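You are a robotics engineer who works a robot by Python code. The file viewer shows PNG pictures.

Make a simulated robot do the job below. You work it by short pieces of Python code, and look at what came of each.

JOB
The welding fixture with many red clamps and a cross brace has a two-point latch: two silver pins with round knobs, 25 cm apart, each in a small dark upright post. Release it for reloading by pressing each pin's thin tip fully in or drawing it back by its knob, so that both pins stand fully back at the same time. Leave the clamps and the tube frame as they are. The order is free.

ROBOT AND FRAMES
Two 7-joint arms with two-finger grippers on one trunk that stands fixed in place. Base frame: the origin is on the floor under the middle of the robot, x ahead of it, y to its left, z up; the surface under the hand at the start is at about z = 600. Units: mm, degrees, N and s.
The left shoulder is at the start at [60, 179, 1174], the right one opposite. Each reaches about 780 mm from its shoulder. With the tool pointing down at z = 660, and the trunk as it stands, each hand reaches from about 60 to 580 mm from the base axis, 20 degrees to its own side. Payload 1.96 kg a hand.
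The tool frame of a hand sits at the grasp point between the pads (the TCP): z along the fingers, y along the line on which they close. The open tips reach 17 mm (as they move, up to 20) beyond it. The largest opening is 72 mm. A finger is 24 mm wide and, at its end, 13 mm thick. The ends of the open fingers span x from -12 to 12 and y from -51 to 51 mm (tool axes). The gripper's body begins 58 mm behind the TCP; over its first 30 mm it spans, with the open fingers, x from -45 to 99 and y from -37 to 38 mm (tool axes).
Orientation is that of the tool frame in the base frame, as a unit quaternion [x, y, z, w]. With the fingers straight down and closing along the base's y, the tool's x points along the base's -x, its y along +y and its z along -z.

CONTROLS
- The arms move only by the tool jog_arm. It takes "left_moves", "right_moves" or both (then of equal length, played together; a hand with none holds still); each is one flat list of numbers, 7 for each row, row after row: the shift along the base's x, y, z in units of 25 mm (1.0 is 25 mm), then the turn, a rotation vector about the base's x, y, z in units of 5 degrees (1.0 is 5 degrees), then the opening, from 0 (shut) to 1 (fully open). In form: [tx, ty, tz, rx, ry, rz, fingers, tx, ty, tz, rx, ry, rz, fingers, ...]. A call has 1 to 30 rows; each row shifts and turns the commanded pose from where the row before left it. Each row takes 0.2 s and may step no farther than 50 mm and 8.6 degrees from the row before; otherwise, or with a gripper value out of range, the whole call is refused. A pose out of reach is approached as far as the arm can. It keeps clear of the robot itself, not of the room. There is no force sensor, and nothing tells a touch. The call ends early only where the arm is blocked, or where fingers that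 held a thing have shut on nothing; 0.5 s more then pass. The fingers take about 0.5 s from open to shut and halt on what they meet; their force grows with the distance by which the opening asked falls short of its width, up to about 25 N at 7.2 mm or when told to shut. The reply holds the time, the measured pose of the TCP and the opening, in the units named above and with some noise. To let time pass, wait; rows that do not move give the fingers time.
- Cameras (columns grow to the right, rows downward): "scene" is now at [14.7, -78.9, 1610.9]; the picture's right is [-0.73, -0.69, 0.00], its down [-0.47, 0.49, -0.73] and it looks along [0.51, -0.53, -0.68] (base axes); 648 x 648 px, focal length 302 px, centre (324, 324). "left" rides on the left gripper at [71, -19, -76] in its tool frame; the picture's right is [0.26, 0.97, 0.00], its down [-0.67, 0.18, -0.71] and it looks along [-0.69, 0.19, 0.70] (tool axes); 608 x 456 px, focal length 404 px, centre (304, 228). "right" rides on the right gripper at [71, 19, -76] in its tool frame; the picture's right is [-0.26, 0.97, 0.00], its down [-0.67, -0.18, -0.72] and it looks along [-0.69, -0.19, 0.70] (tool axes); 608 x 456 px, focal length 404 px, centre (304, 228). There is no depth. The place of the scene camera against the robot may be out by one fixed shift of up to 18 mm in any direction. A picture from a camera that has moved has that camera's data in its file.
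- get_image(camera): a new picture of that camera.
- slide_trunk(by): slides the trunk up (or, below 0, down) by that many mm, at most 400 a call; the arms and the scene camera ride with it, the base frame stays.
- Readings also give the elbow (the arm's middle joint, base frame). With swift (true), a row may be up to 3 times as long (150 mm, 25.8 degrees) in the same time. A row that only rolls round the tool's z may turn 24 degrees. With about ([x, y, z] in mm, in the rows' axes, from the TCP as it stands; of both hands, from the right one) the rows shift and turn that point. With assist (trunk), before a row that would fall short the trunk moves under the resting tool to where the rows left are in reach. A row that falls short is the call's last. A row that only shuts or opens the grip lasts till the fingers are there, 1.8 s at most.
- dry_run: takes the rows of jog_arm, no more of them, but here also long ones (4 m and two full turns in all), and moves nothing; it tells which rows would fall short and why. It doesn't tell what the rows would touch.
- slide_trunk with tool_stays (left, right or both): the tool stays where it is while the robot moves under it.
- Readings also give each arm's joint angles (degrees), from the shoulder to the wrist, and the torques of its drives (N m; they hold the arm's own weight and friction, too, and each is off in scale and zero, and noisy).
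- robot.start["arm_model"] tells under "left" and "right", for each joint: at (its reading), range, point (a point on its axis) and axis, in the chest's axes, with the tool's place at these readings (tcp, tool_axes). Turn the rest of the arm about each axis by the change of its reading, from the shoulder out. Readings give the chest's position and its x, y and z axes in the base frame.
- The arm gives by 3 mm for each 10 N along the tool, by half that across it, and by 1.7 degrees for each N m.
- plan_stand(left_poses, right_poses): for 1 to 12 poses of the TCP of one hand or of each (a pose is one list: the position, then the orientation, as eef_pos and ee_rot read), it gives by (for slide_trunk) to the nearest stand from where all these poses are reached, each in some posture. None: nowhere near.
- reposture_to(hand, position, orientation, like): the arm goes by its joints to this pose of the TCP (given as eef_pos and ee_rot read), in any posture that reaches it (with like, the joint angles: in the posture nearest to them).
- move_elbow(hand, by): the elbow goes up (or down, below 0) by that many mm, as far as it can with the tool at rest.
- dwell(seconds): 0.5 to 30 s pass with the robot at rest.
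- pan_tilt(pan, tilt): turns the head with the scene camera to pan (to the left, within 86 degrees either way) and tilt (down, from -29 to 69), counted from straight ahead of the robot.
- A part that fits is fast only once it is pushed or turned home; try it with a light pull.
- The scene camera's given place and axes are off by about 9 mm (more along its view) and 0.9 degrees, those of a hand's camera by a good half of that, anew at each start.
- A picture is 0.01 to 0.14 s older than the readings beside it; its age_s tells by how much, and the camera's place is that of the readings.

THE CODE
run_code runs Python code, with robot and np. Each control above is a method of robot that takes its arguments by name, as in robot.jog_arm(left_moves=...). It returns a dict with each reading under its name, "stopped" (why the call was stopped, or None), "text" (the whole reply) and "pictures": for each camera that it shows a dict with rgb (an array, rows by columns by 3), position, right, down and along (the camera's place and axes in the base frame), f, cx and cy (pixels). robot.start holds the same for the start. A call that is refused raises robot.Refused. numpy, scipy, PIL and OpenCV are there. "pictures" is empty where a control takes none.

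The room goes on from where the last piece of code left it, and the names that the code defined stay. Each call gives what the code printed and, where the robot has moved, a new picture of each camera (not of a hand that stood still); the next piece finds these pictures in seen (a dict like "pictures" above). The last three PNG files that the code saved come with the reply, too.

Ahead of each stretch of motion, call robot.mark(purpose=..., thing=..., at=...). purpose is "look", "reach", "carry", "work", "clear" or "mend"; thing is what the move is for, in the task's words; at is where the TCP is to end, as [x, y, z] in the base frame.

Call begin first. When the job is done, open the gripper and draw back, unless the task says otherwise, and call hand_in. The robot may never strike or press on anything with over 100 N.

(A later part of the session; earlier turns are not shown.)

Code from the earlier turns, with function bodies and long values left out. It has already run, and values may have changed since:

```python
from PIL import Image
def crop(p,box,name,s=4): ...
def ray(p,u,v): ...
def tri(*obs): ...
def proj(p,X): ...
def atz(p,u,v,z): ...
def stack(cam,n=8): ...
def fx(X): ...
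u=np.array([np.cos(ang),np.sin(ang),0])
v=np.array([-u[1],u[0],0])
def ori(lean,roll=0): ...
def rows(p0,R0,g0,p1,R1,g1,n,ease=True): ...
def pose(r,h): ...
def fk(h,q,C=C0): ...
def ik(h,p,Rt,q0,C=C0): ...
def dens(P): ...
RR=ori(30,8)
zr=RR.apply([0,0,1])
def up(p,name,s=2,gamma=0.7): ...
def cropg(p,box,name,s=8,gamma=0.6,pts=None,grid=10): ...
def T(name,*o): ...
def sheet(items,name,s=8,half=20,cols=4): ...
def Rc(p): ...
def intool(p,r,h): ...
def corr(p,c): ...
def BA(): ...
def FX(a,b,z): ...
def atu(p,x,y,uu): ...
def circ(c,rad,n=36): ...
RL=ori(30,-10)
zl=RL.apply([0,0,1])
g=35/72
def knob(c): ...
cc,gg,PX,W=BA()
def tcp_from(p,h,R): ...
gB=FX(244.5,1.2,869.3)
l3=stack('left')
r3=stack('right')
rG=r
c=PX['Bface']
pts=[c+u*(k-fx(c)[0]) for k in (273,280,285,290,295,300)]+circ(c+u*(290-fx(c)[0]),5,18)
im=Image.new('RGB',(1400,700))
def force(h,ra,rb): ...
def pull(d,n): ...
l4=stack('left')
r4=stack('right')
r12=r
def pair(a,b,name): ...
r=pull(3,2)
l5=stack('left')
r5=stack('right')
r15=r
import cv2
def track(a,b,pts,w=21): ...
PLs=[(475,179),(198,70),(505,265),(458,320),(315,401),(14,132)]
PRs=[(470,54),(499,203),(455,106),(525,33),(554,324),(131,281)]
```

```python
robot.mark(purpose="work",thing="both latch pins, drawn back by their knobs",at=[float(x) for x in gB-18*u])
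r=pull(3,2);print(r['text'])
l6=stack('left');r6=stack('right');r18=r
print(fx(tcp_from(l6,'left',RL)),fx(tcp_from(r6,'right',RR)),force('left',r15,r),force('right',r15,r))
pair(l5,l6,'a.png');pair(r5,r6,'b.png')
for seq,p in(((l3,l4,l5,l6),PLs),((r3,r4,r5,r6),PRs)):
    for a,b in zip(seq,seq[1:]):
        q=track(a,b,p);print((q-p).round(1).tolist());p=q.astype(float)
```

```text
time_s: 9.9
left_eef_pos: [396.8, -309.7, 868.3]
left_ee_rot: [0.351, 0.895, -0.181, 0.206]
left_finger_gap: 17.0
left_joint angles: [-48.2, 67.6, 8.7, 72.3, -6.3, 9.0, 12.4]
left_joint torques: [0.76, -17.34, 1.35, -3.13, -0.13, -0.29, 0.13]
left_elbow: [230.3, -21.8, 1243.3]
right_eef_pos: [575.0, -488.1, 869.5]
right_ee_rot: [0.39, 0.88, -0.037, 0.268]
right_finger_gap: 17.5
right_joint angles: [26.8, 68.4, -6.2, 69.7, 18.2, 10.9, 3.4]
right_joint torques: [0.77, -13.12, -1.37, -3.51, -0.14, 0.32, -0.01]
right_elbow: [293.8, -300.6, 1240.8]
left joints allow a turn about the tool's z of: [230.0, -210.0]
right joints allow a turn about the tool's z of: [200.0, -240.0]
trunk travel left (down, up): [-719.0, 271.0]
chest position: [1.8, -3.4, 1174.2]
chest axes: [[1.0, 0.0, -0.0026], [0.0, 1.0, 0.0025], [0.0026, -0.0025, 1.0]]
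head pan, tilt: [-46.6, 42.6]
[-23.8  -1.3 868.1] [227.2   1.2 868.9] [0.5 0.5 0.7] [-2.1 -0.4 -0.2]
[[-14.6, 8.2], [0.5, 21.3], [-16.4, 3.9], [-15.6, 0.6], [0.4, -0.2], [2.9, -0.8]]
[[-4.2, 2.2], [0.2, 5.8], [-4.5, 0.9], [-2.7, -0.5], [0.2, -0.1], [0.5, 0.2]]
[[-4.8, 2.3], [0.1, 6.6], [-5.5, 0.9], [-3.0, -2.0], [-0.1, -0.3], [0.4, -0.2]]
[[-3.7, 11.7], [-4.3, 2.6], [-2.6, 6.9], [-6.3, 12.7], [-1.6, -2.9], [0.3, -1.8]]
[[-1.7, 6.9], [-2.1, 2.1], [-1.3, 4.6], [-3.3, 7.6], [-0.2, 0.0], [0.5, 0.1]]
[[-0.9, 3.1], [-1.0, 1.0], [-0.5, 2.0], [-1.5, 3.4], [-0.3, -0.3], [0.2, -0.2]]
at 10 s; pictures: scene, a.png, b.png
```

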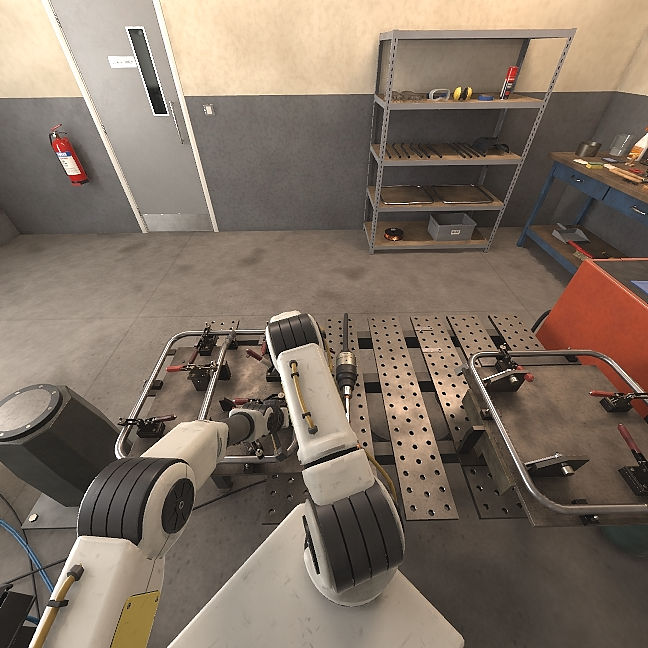

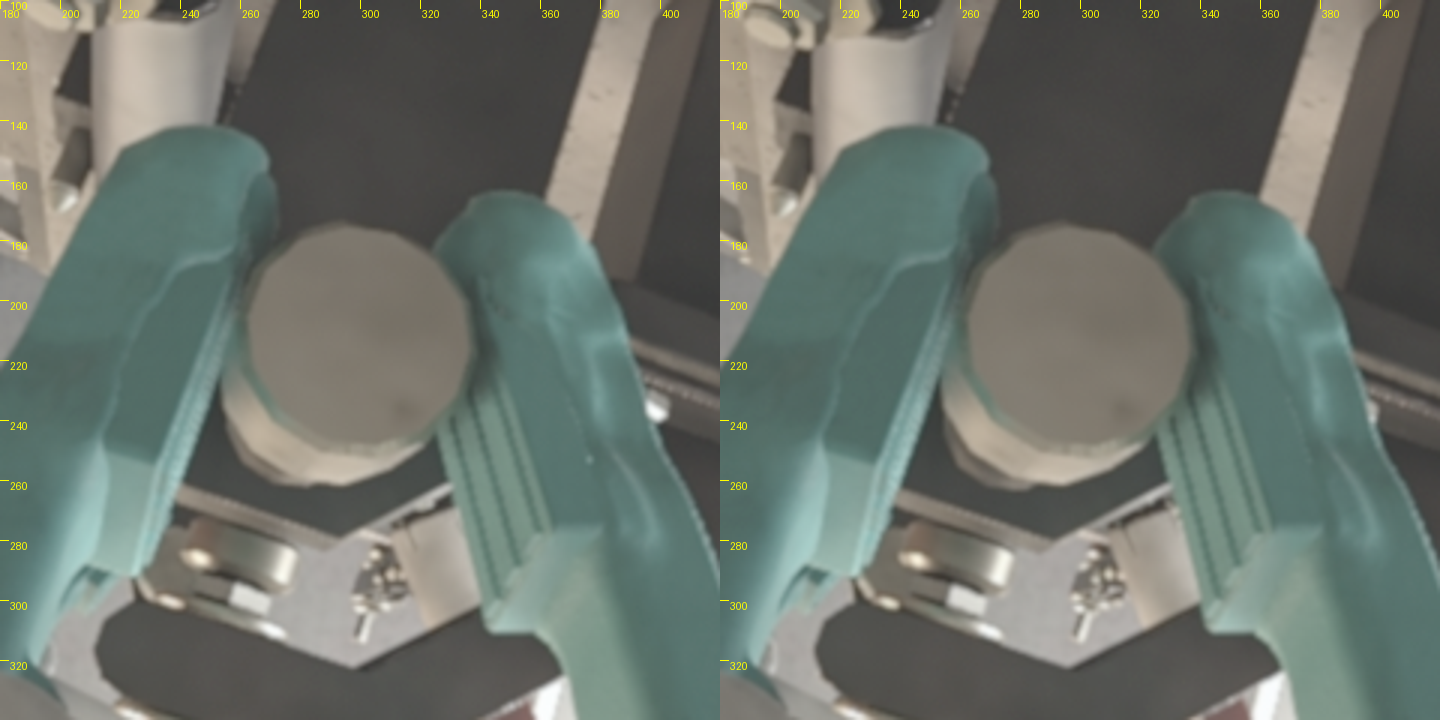

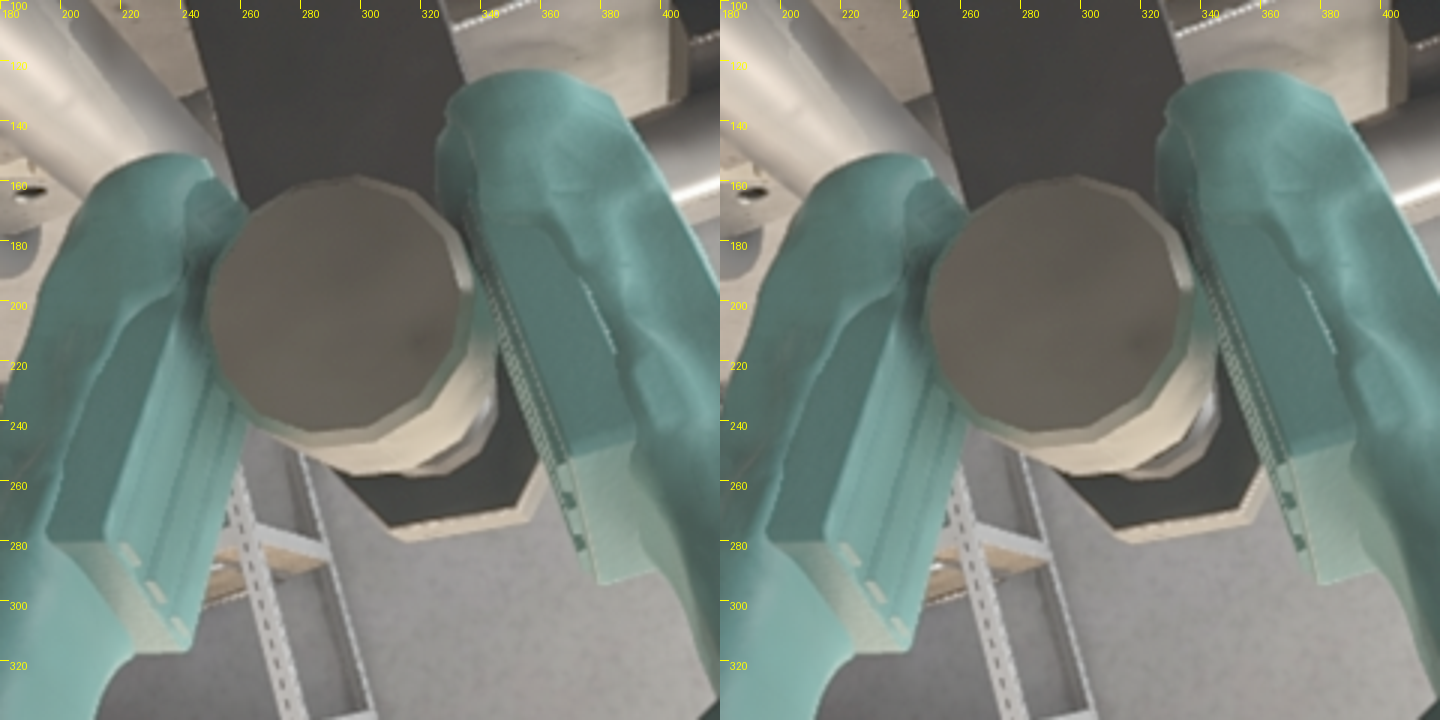

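```python
def chain(seq,p):
    for a,b in zip(seq,seq[1:]): p=track(a,b,p).astype(float)
    return p
st={'left':dict(im=l6,p=chain((l3,l4,l5,l6),PLs),k=1,gain=1.75,R=RL,go=True,cmd=18),'right':dict(im=r6,p=chain((r3,r4,r5,r6),PRs),k=0,gain=1.3,R=RR,go=True,cmd=18)}
robot.mark(purpose="work",thing="both latch pins, drawn back by their knobs",at=[float(x) for x in gB-26*u])
def step(d=4):
    global r
    kw={h+'_moves':[float(x) for x in (list(-u*d/2/25)+[0,0,0,0])*2] for h in st if st[h]['go']}
    rp=r;r=robot.jog_arm(**kw)
    for h,s in st.items():
        im=stack(h);q=track(s['im'],im,s['p']).astype(float);dq=q-s['p']
        mv=(dq[s['k'],1]-dq[4:,1].mean())/s['gain']
        if s['go']: s['cmd']+=d
        print(h,s['cmd'],'moved',round(mv,1),fx(tcp_from(im,h,s['R'])),force(h,rp,r),r[h+'_finger_gap'],r[h+'_joint torques'],dq[4:].round(1).tolist())
        if mv<0.6*d or r['stopped'] or r[h+'_finger_gap']<16: s['go']=False
        s['im']=im;s['p']=q
for i in range(2):
    if any(s['go'] for s in st.values()): step()
pair(l6,st['left']['im'],'a.png');pair(r6,st['right']['im'],'b.png')
```

```text
left 22 moved 0.8 [-24.5  -1.3 868. ] [-7.1 -0.5 -2.1] 17.0 [-0.45, -14.07, 1.47, 0.43, 0.04, 1.0, 0.2] [[0.0, -0.2], [0.3, -0.5]]
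right 22 moved 0.2 [227.3   1.3 869.6] [-3.3 -0.  -1.1] 17.5 [0.14, -11.73, -0.83, -1.26, -0.13, 0.87, 0.03] [[-0.3, -0.8], [-0.1, -0.6]]
at 11 s; pictures: scene, a.png, b.png
```

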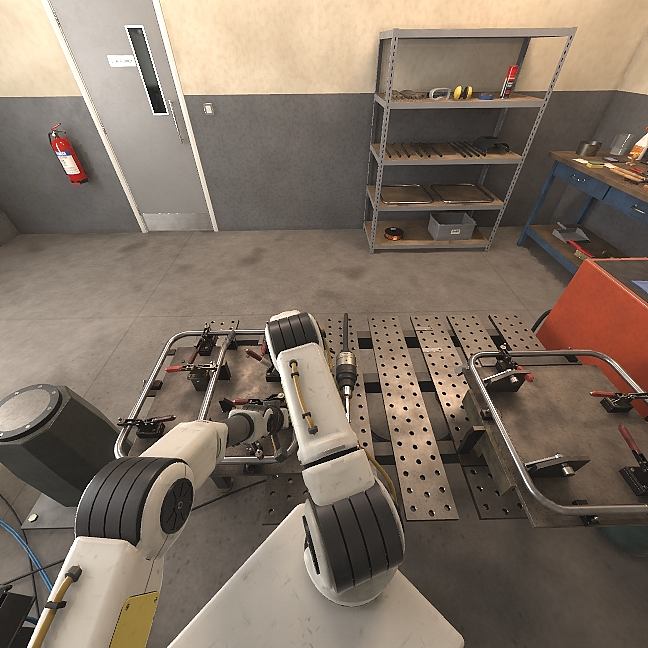

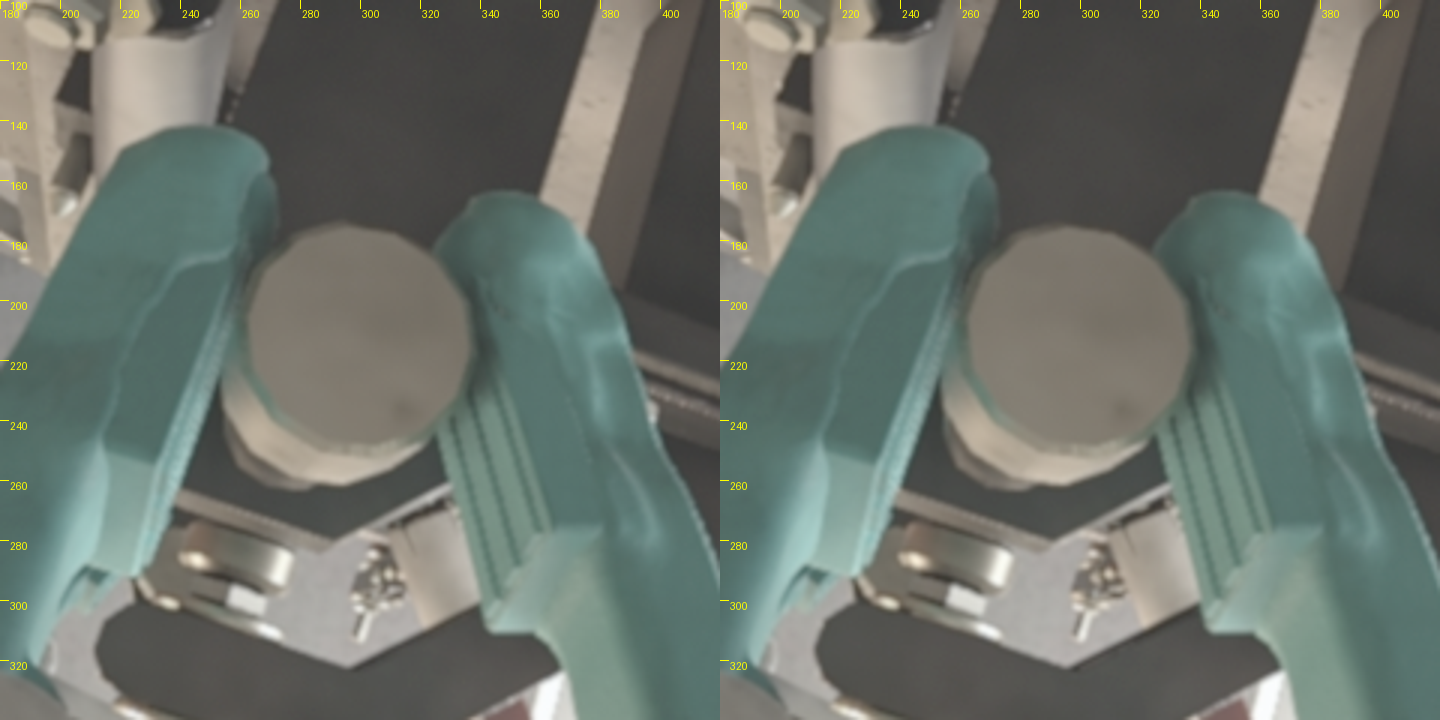

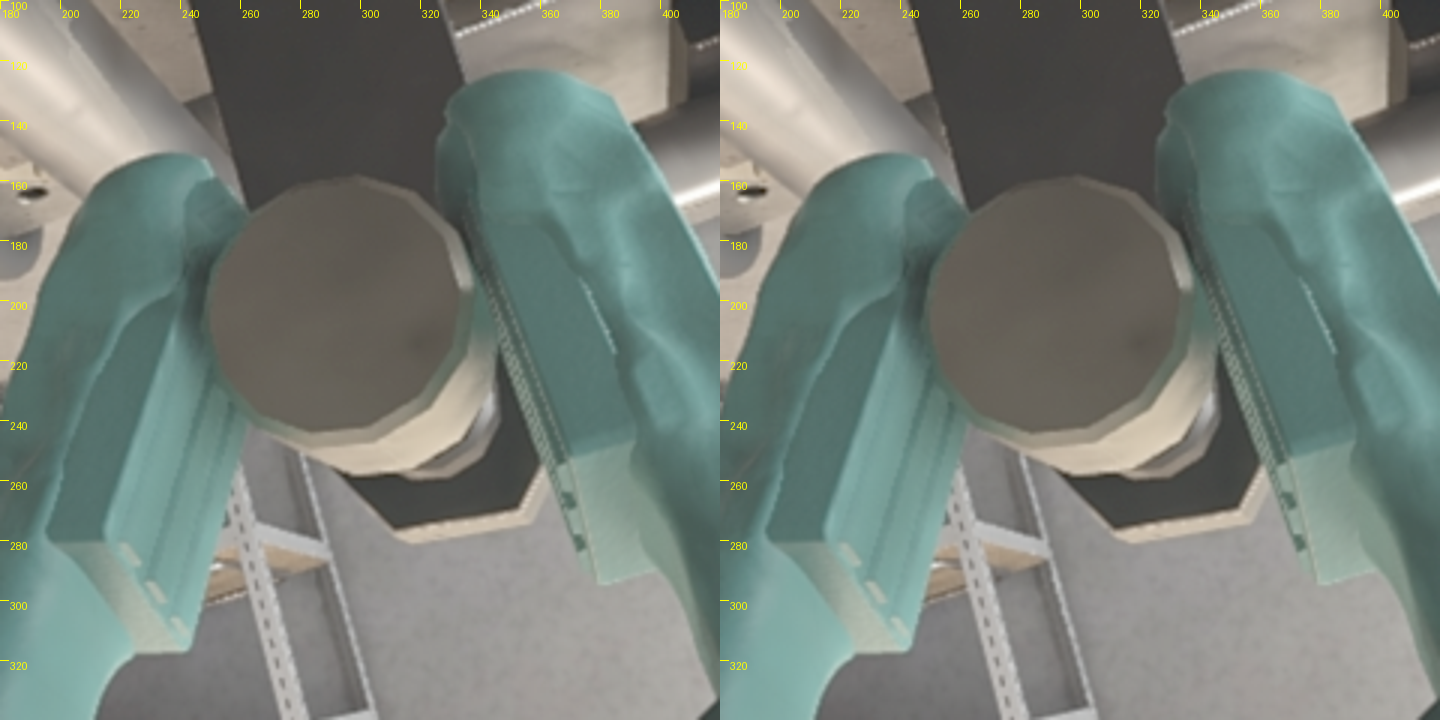

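```python
robot.mark(purpose="work",thing="both latch pins, held fully back together",at=[float(x) for x in gB-18*u])
m=[float(x) for x in list(-u*2/25)+[0,0,0,0]+[0]*7*3]
rp=r;r=robot.jog_arm(left_moves=m,right_moves=m);print(r['text'])
for h,s in st.items():
    im=stack(h);q=track(s['im'],im,s['p']).astype(float);dq=q-s['p']
    print(h,'moved',round((dq[s['k'],1]-dq[4:,1].mean())/s['gain'],2),fx(tcp_from(im,h,s['R'])),force(h,rp,r));s['im']=im;s['p']=q
l7=st['left']['im'];r7=st['right']['im']
up(l7,'a.png');up(r7,'b.png')
```

```text
time_s: 11.4
left_eef_pos: [396.3, -309.3, 868.3]
left_ee_rot: [0.351, 0.895, -0.183, 0.207]
left_finger_gap: 17.0
left_joint angles: [-48.4, 66.6, 8.4, 74.3, -6.3, 7.5, 12.7]
left_joint torques: [-0.43, -12.82, 1.29, 1.84, -0.05, 1.73, 0.2]
left_elbow: [229.6, -19.8, 1250.4]
right_eef_pos: [575.0, -488.1, 869.4]
right_ee_rot: [0.39, 0.88, -0.038, 0.269]
right_finger_gap: 17.5
right_joint angles: [26.7, 67.3, -5.9, 71.6, 18.2, 9.7, 3.2]
right_joint torques: [-0.67, -10.03, -0.14, 1.9, -0.1, 1.63, 0.04]
right_elbow: [293.6, -301.6, 1244.7]
left joints allow a turn about the tool's z of: [230.0, -220.0]
right joints allow a turn about the tool's z of: [200.0, -240.0]
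trunk travel left (down, up): [-719.0, 271.0]
chest position: [6.6, -7.3, 1173.8]
chest axes: [[1.0, 0.0, -0.005], [0.0001, 1.0, 0.005], [0.005, -0.005, 1.0]]
head pan, tilt: [-46.6, 42.6]
left moved 0.54 [-25.5  -1.3 867.9] [-4.5  0.9  0.3]
right moved 0.34 [227.    1.3 868.7] [-5.  -0.2 -0.9]
at 11 s; pictures: scene, a.png, b.png
```

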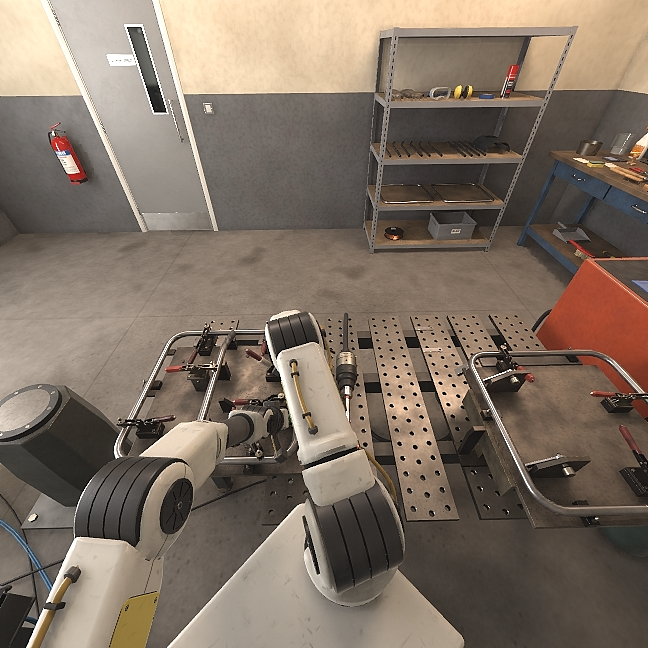

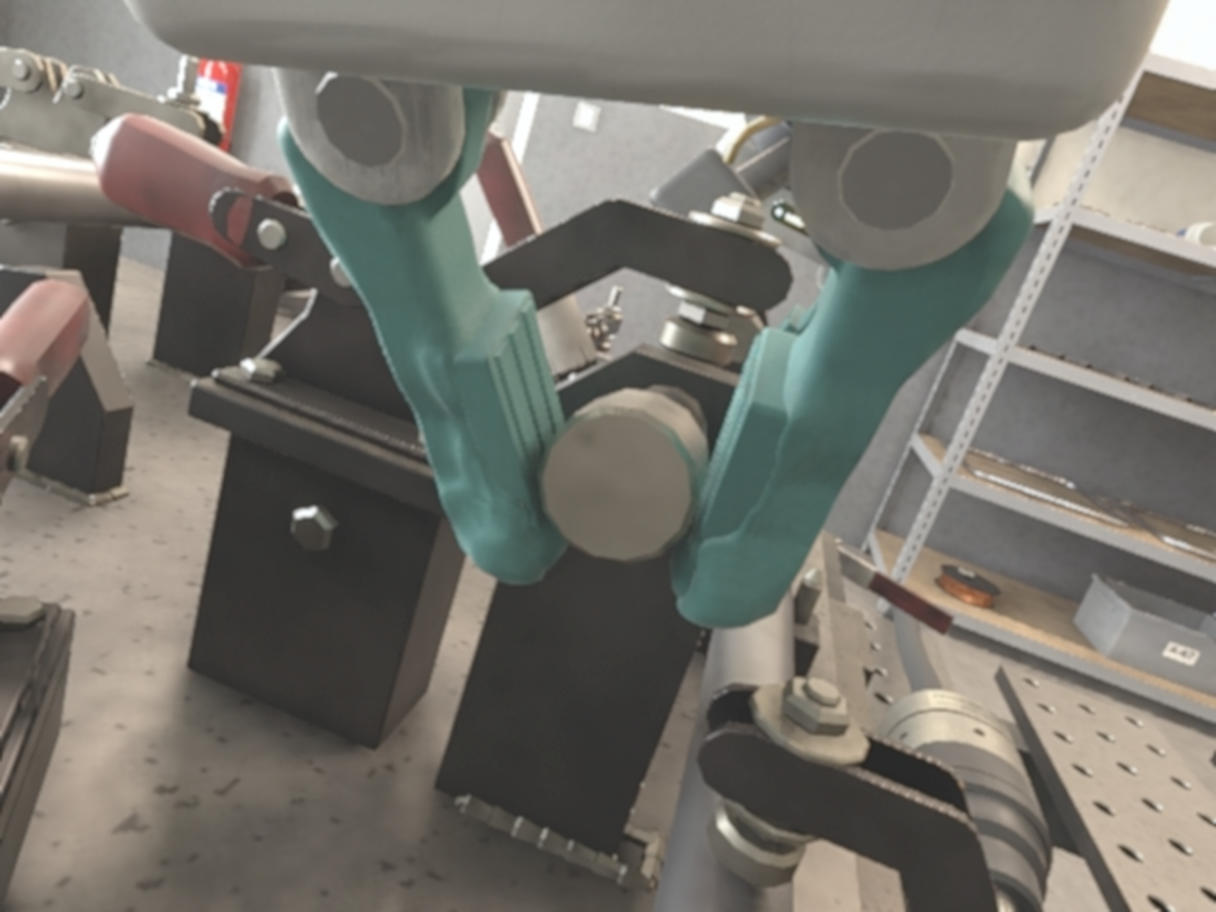

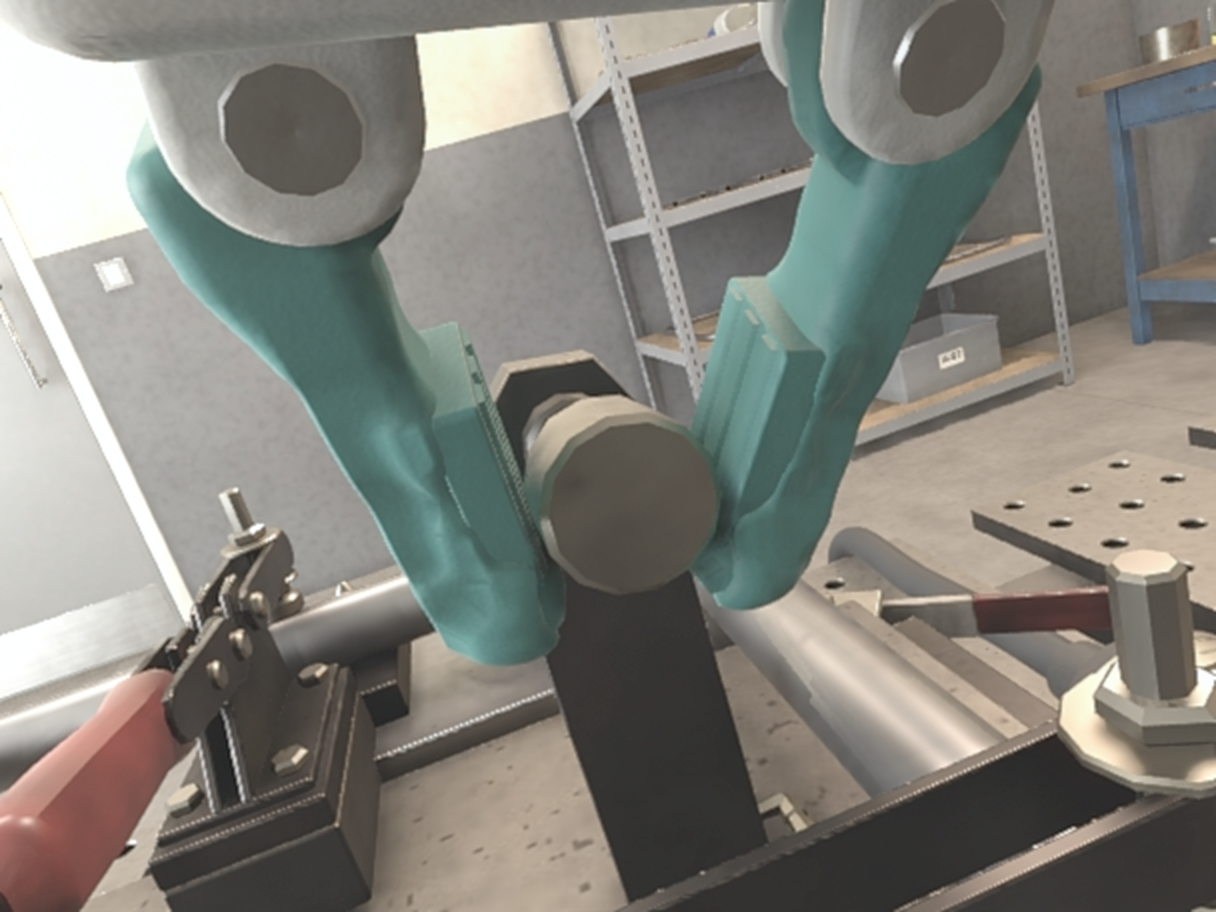

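```python
robot.mark(purpose="clear",thing="the knobs of the two latch pins",at=[float(x) for x in gB-20*u])
m=[float(x) for x in list(u*4/25)+[0,0,0,0]+[0]*6+[g]]
r=robot.jog_arm(left_moves=m,right_moves=m);print(r['text'])
l8=stack('left');r8=stack('right')
print(fx(tcp_from(l8,'left',RL)),fx(tcp_from(r8,'right',RR)))
pair(l7,l8,'a.png');pair(r7,r8,'b.png')
```

```text
time_s: 12.7
left_eef_pos: [397.8, -306.6, 868.6]
left_ee_rot: [0.351, 0.896, -0.177, 0.206]
left_finger_gap: 34.8
left_joint angles: [-48.7, 67.3, 8.0, 72.9, -6.3, 9.0, 12.8]
left_joint torques: [-0.53, -17.94, 2.33, -4.0, -0.04, -0.69, 0.12]
left_elbow: [229.3, -23.4, 1248.8]
right_eef_pos: [571.6, -486.9, 868.2]
right_ee_rot: [0.39, 0.881, -0.036, 0.266]
right_finger_gap: 35.1
right_joint angles: [27.0, 68.2, -5.9, 70.3, 18.2, 10.9, 3.2]
right_joint torques: [-0.2, -16.07, -1.11, -7.65, -0.06, -0.36, 0.04]
right_elbow: [293.8, -301.6, 1241.2]
left joints allow a turn about the tool's z of: [230.0, -220.0]
right joints allow a turn about the tool's z of: [200.0, -240.0]
trunk travel left (down, up): [-719.0, 271.0]
chest position: [2.1, -1.1, 1174.1]
chest axes: [[1.0, 0.0, -0.0022], [0.0, 1.0, 0.0021], [0.0022, -0.0021, 1.0]]
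head pan, tilt: [-46.6, 42.6]
[-25.8   0.5 867.5] [225.2  -0.1 868.8]
at 13 s; pictures: scene, right, left, a.png, b.png
```

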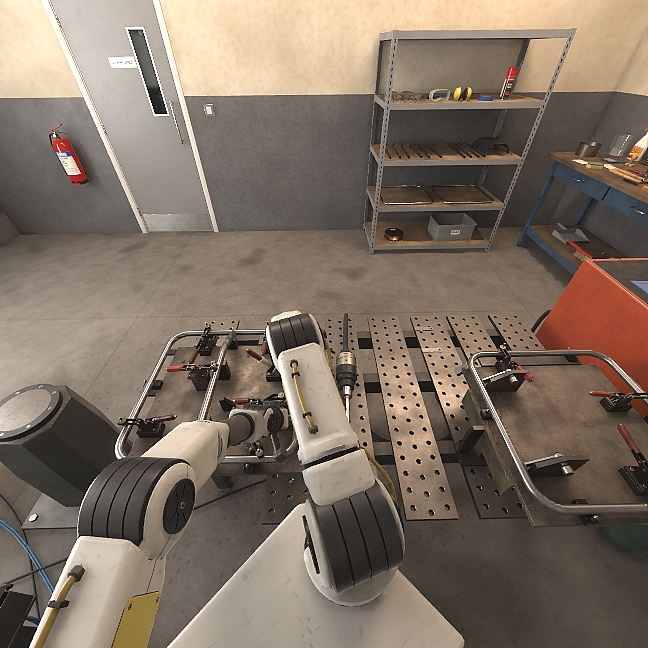

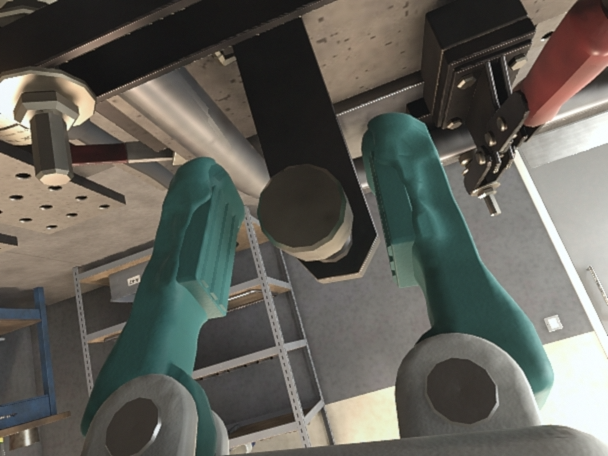

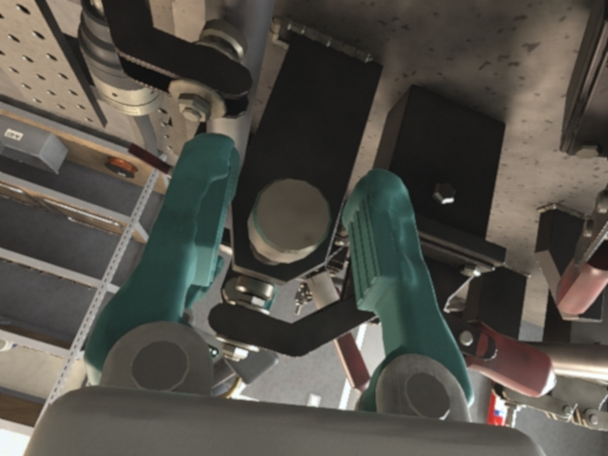

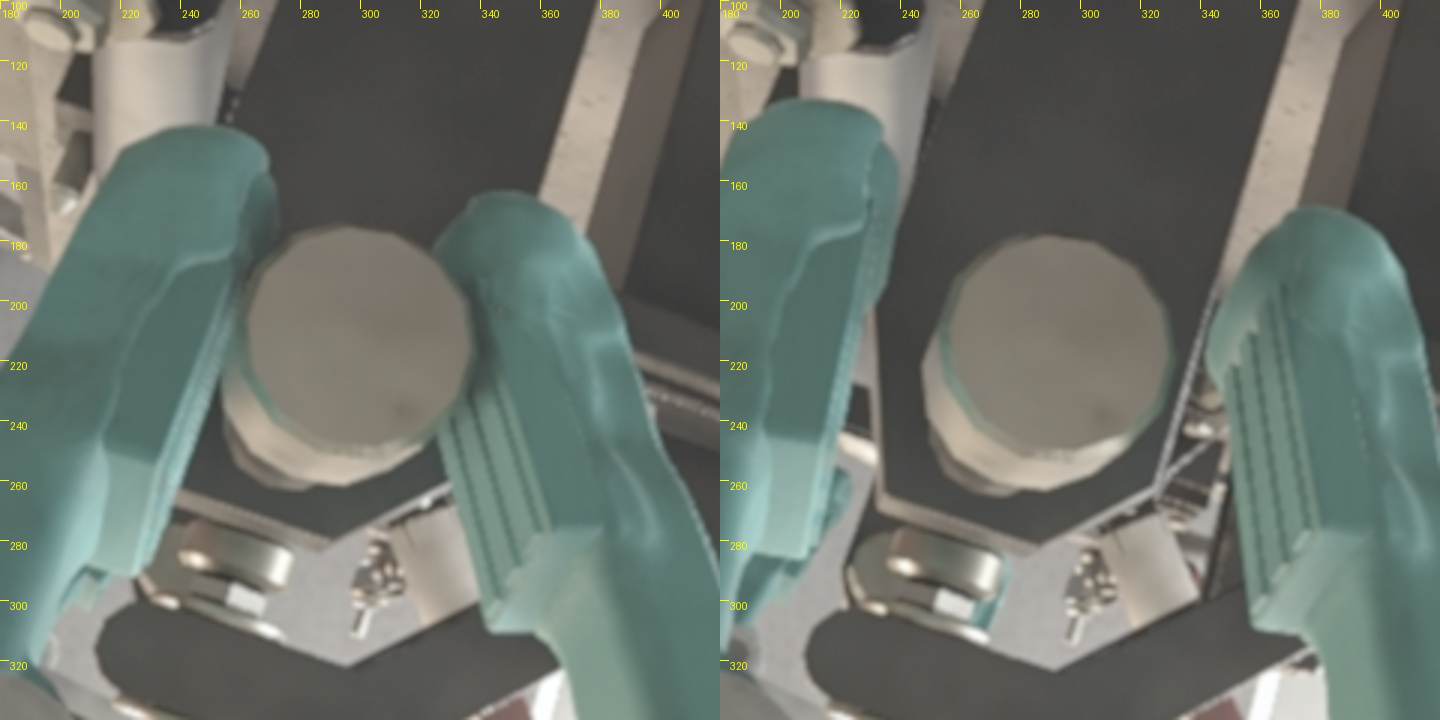

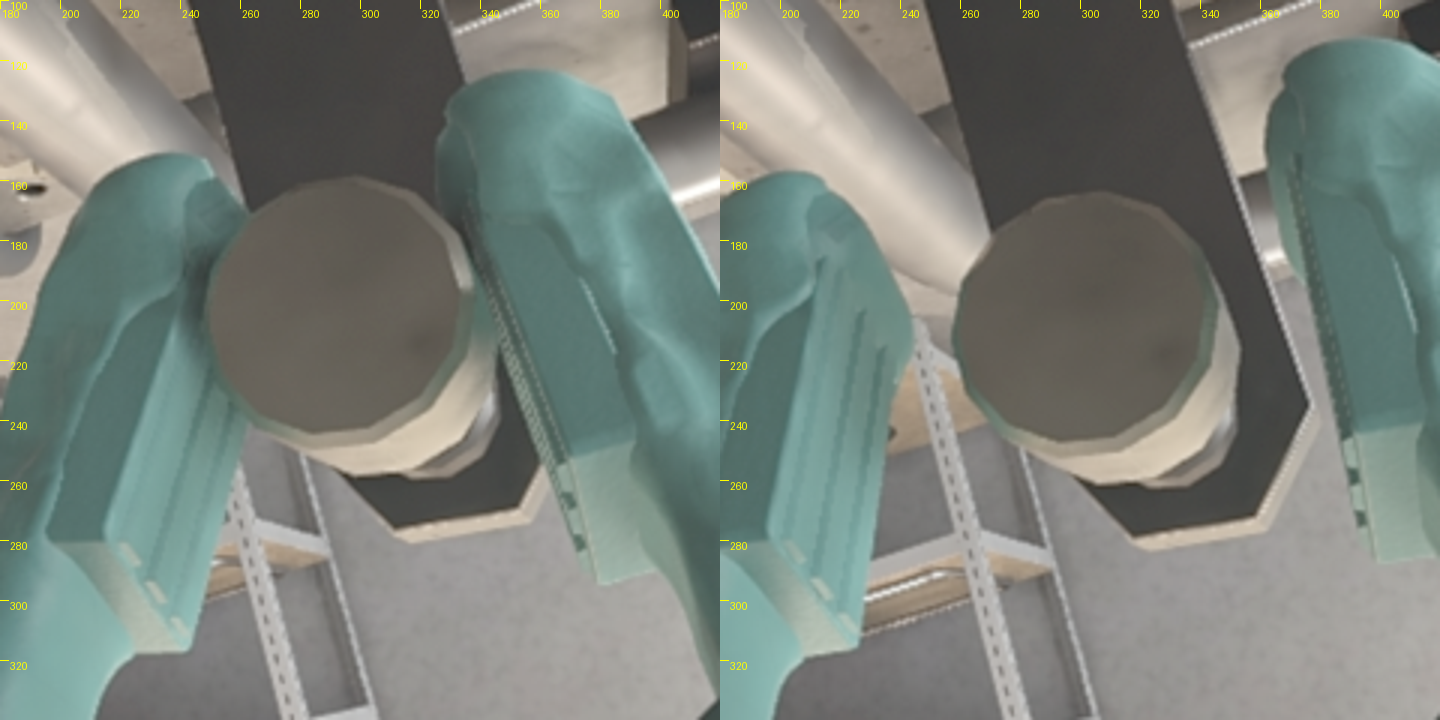

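```python
def back(z):
    out=[]
    for d,gg_ in zip((12,20,26,26,16,5),(g,g,0.55,0.75,0.95,1)): out+=list(-z*d/25)+[0,0,0,gg_]
    return [float(x) for x in out]
robot.mark(purpose="clear",thing="the knobs of the two latch pins",at=[float(x) for x in pose(r,'right')[0]-105*zr])
r=robot.jog_arm(left_moves=back(zl),right_moves=back(zr));print(r['text'])
l9=stack('left');r9=stack('right')
def k2(c): return circ(c,9.8)+circ(c+17*u,11)
im=Image.new('RGB',(1400,980))
im.paste(cropg(corr(l9,cc[2]),(235,0,335,140),None,7,pts=k2(PX['Aface']-18*u)+[PX[k] for k in('AFR','AFL','ABL')]),(0,0))
im.paste(cropg(corr(r9,cc[1]),(275,0,375,140),None,7,pts=k2(PX['Bface']-18*u)+[PX[k] for k in('BFR','BFL','BBR')]),(700,0));im.save('a.png')
```

```text
time_s: 14.2
left_eef_pos: [371.0, -258.2, 958.5]
left_ee_rot: [0.351, 0.897, -0.176, 0.204]
left_finger_gap: 71.6
left_joint angles: [-45.1, 44.8, 9.9, 96.9, -5.5, 8.0, 12.7]
left_joint torques: [-0.77, -15.05, 2.44, -4.4, -0.07, -0.56, 0.18]
left_elbow: [206.1, 21.2, 1340.1]
right_eef_pos: [526.2, -457.0, 958.4]
right_ee_rot: [0.391, 0.879, -0.037, 0.269]
right_finger_gap: 72.1
right_joint angles: [26.3, 45.3, -5.5, 95.2, 17.5, 8.4, 2.2]
right_joint torques: [-0.35, -13.98, -1.06, -7.65, -0.06, -0.32, 0.05]
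right_elbow: [252.2, -277.9, 1340.3]
left joints allow a turn about the tool's z of: [240.0, -220.0]
right joints allow a turn about the tool's z of: [210.0, -250.0]
trunk travel left (down, up): [-719.0, 271.0]
chest position: [1.9, -0.8, 1174.0]
chest axes: [[1.0, 0.0, -0.0019], [0.0, 1.0, 0.0018], [0.0019, -0.0018, 1.0]]
head pan, tilt: [-46.6, 42.6]
at 14 s; pictures: scene, right, left, a.png
```

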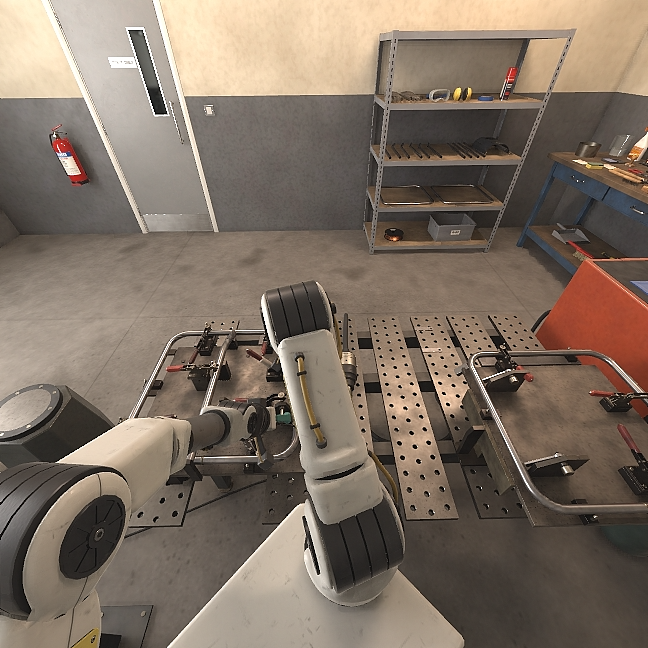

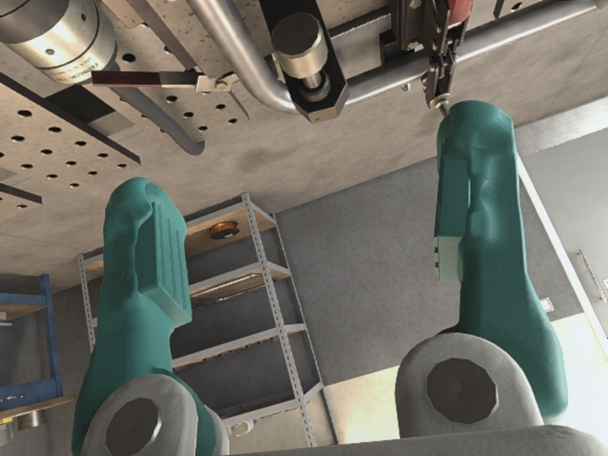

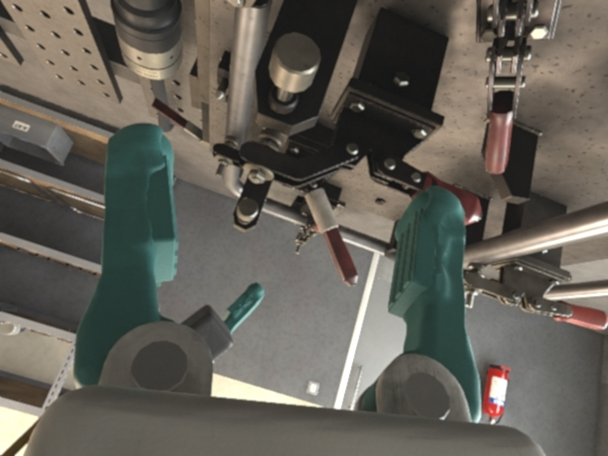

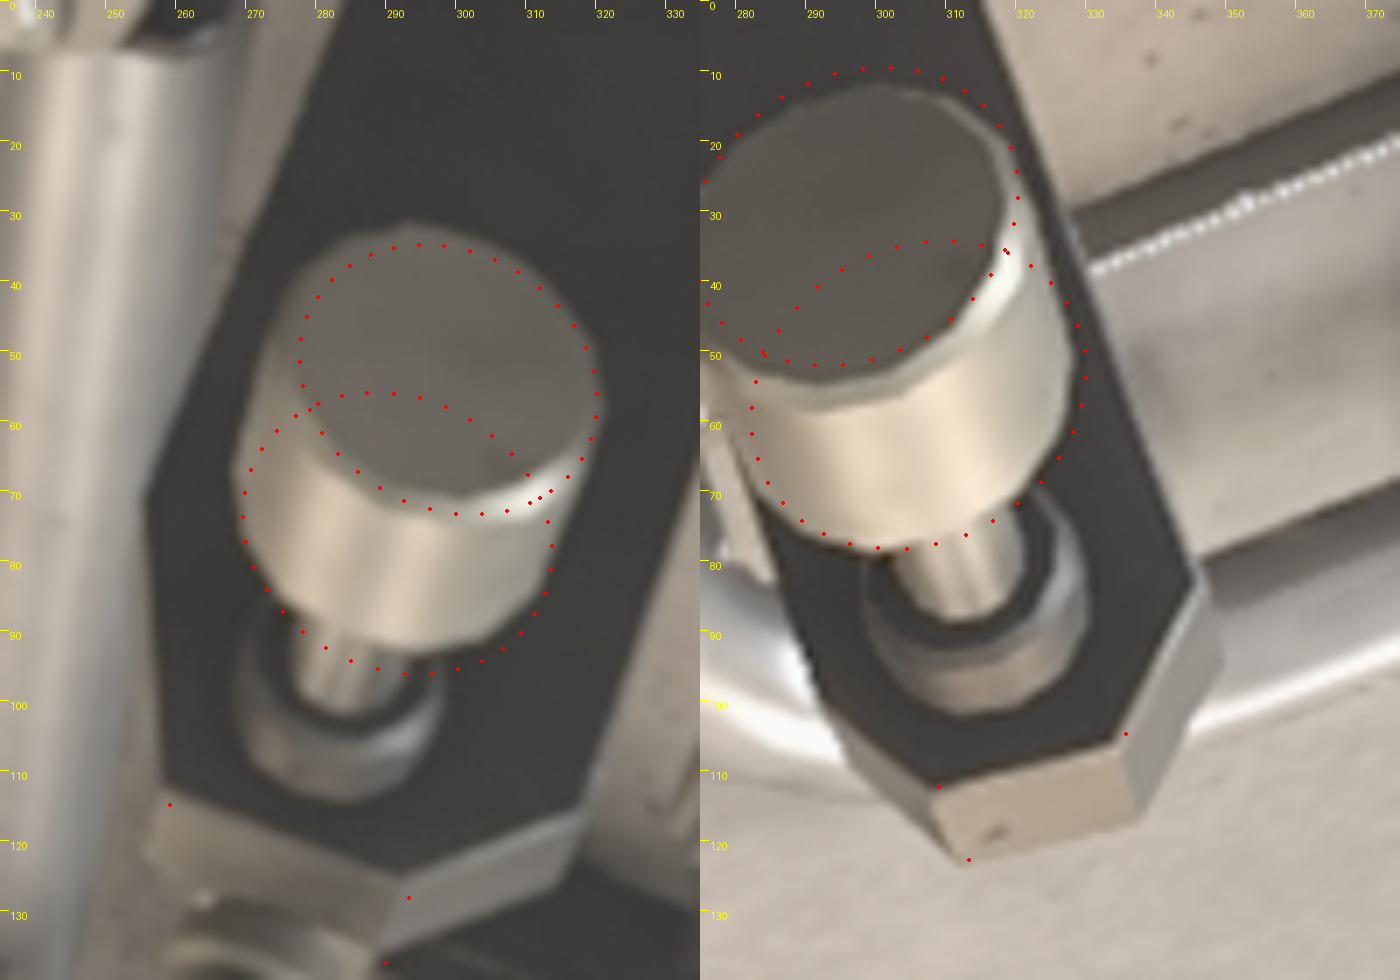

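Request:
hand_in()

```text
Handed in.
```

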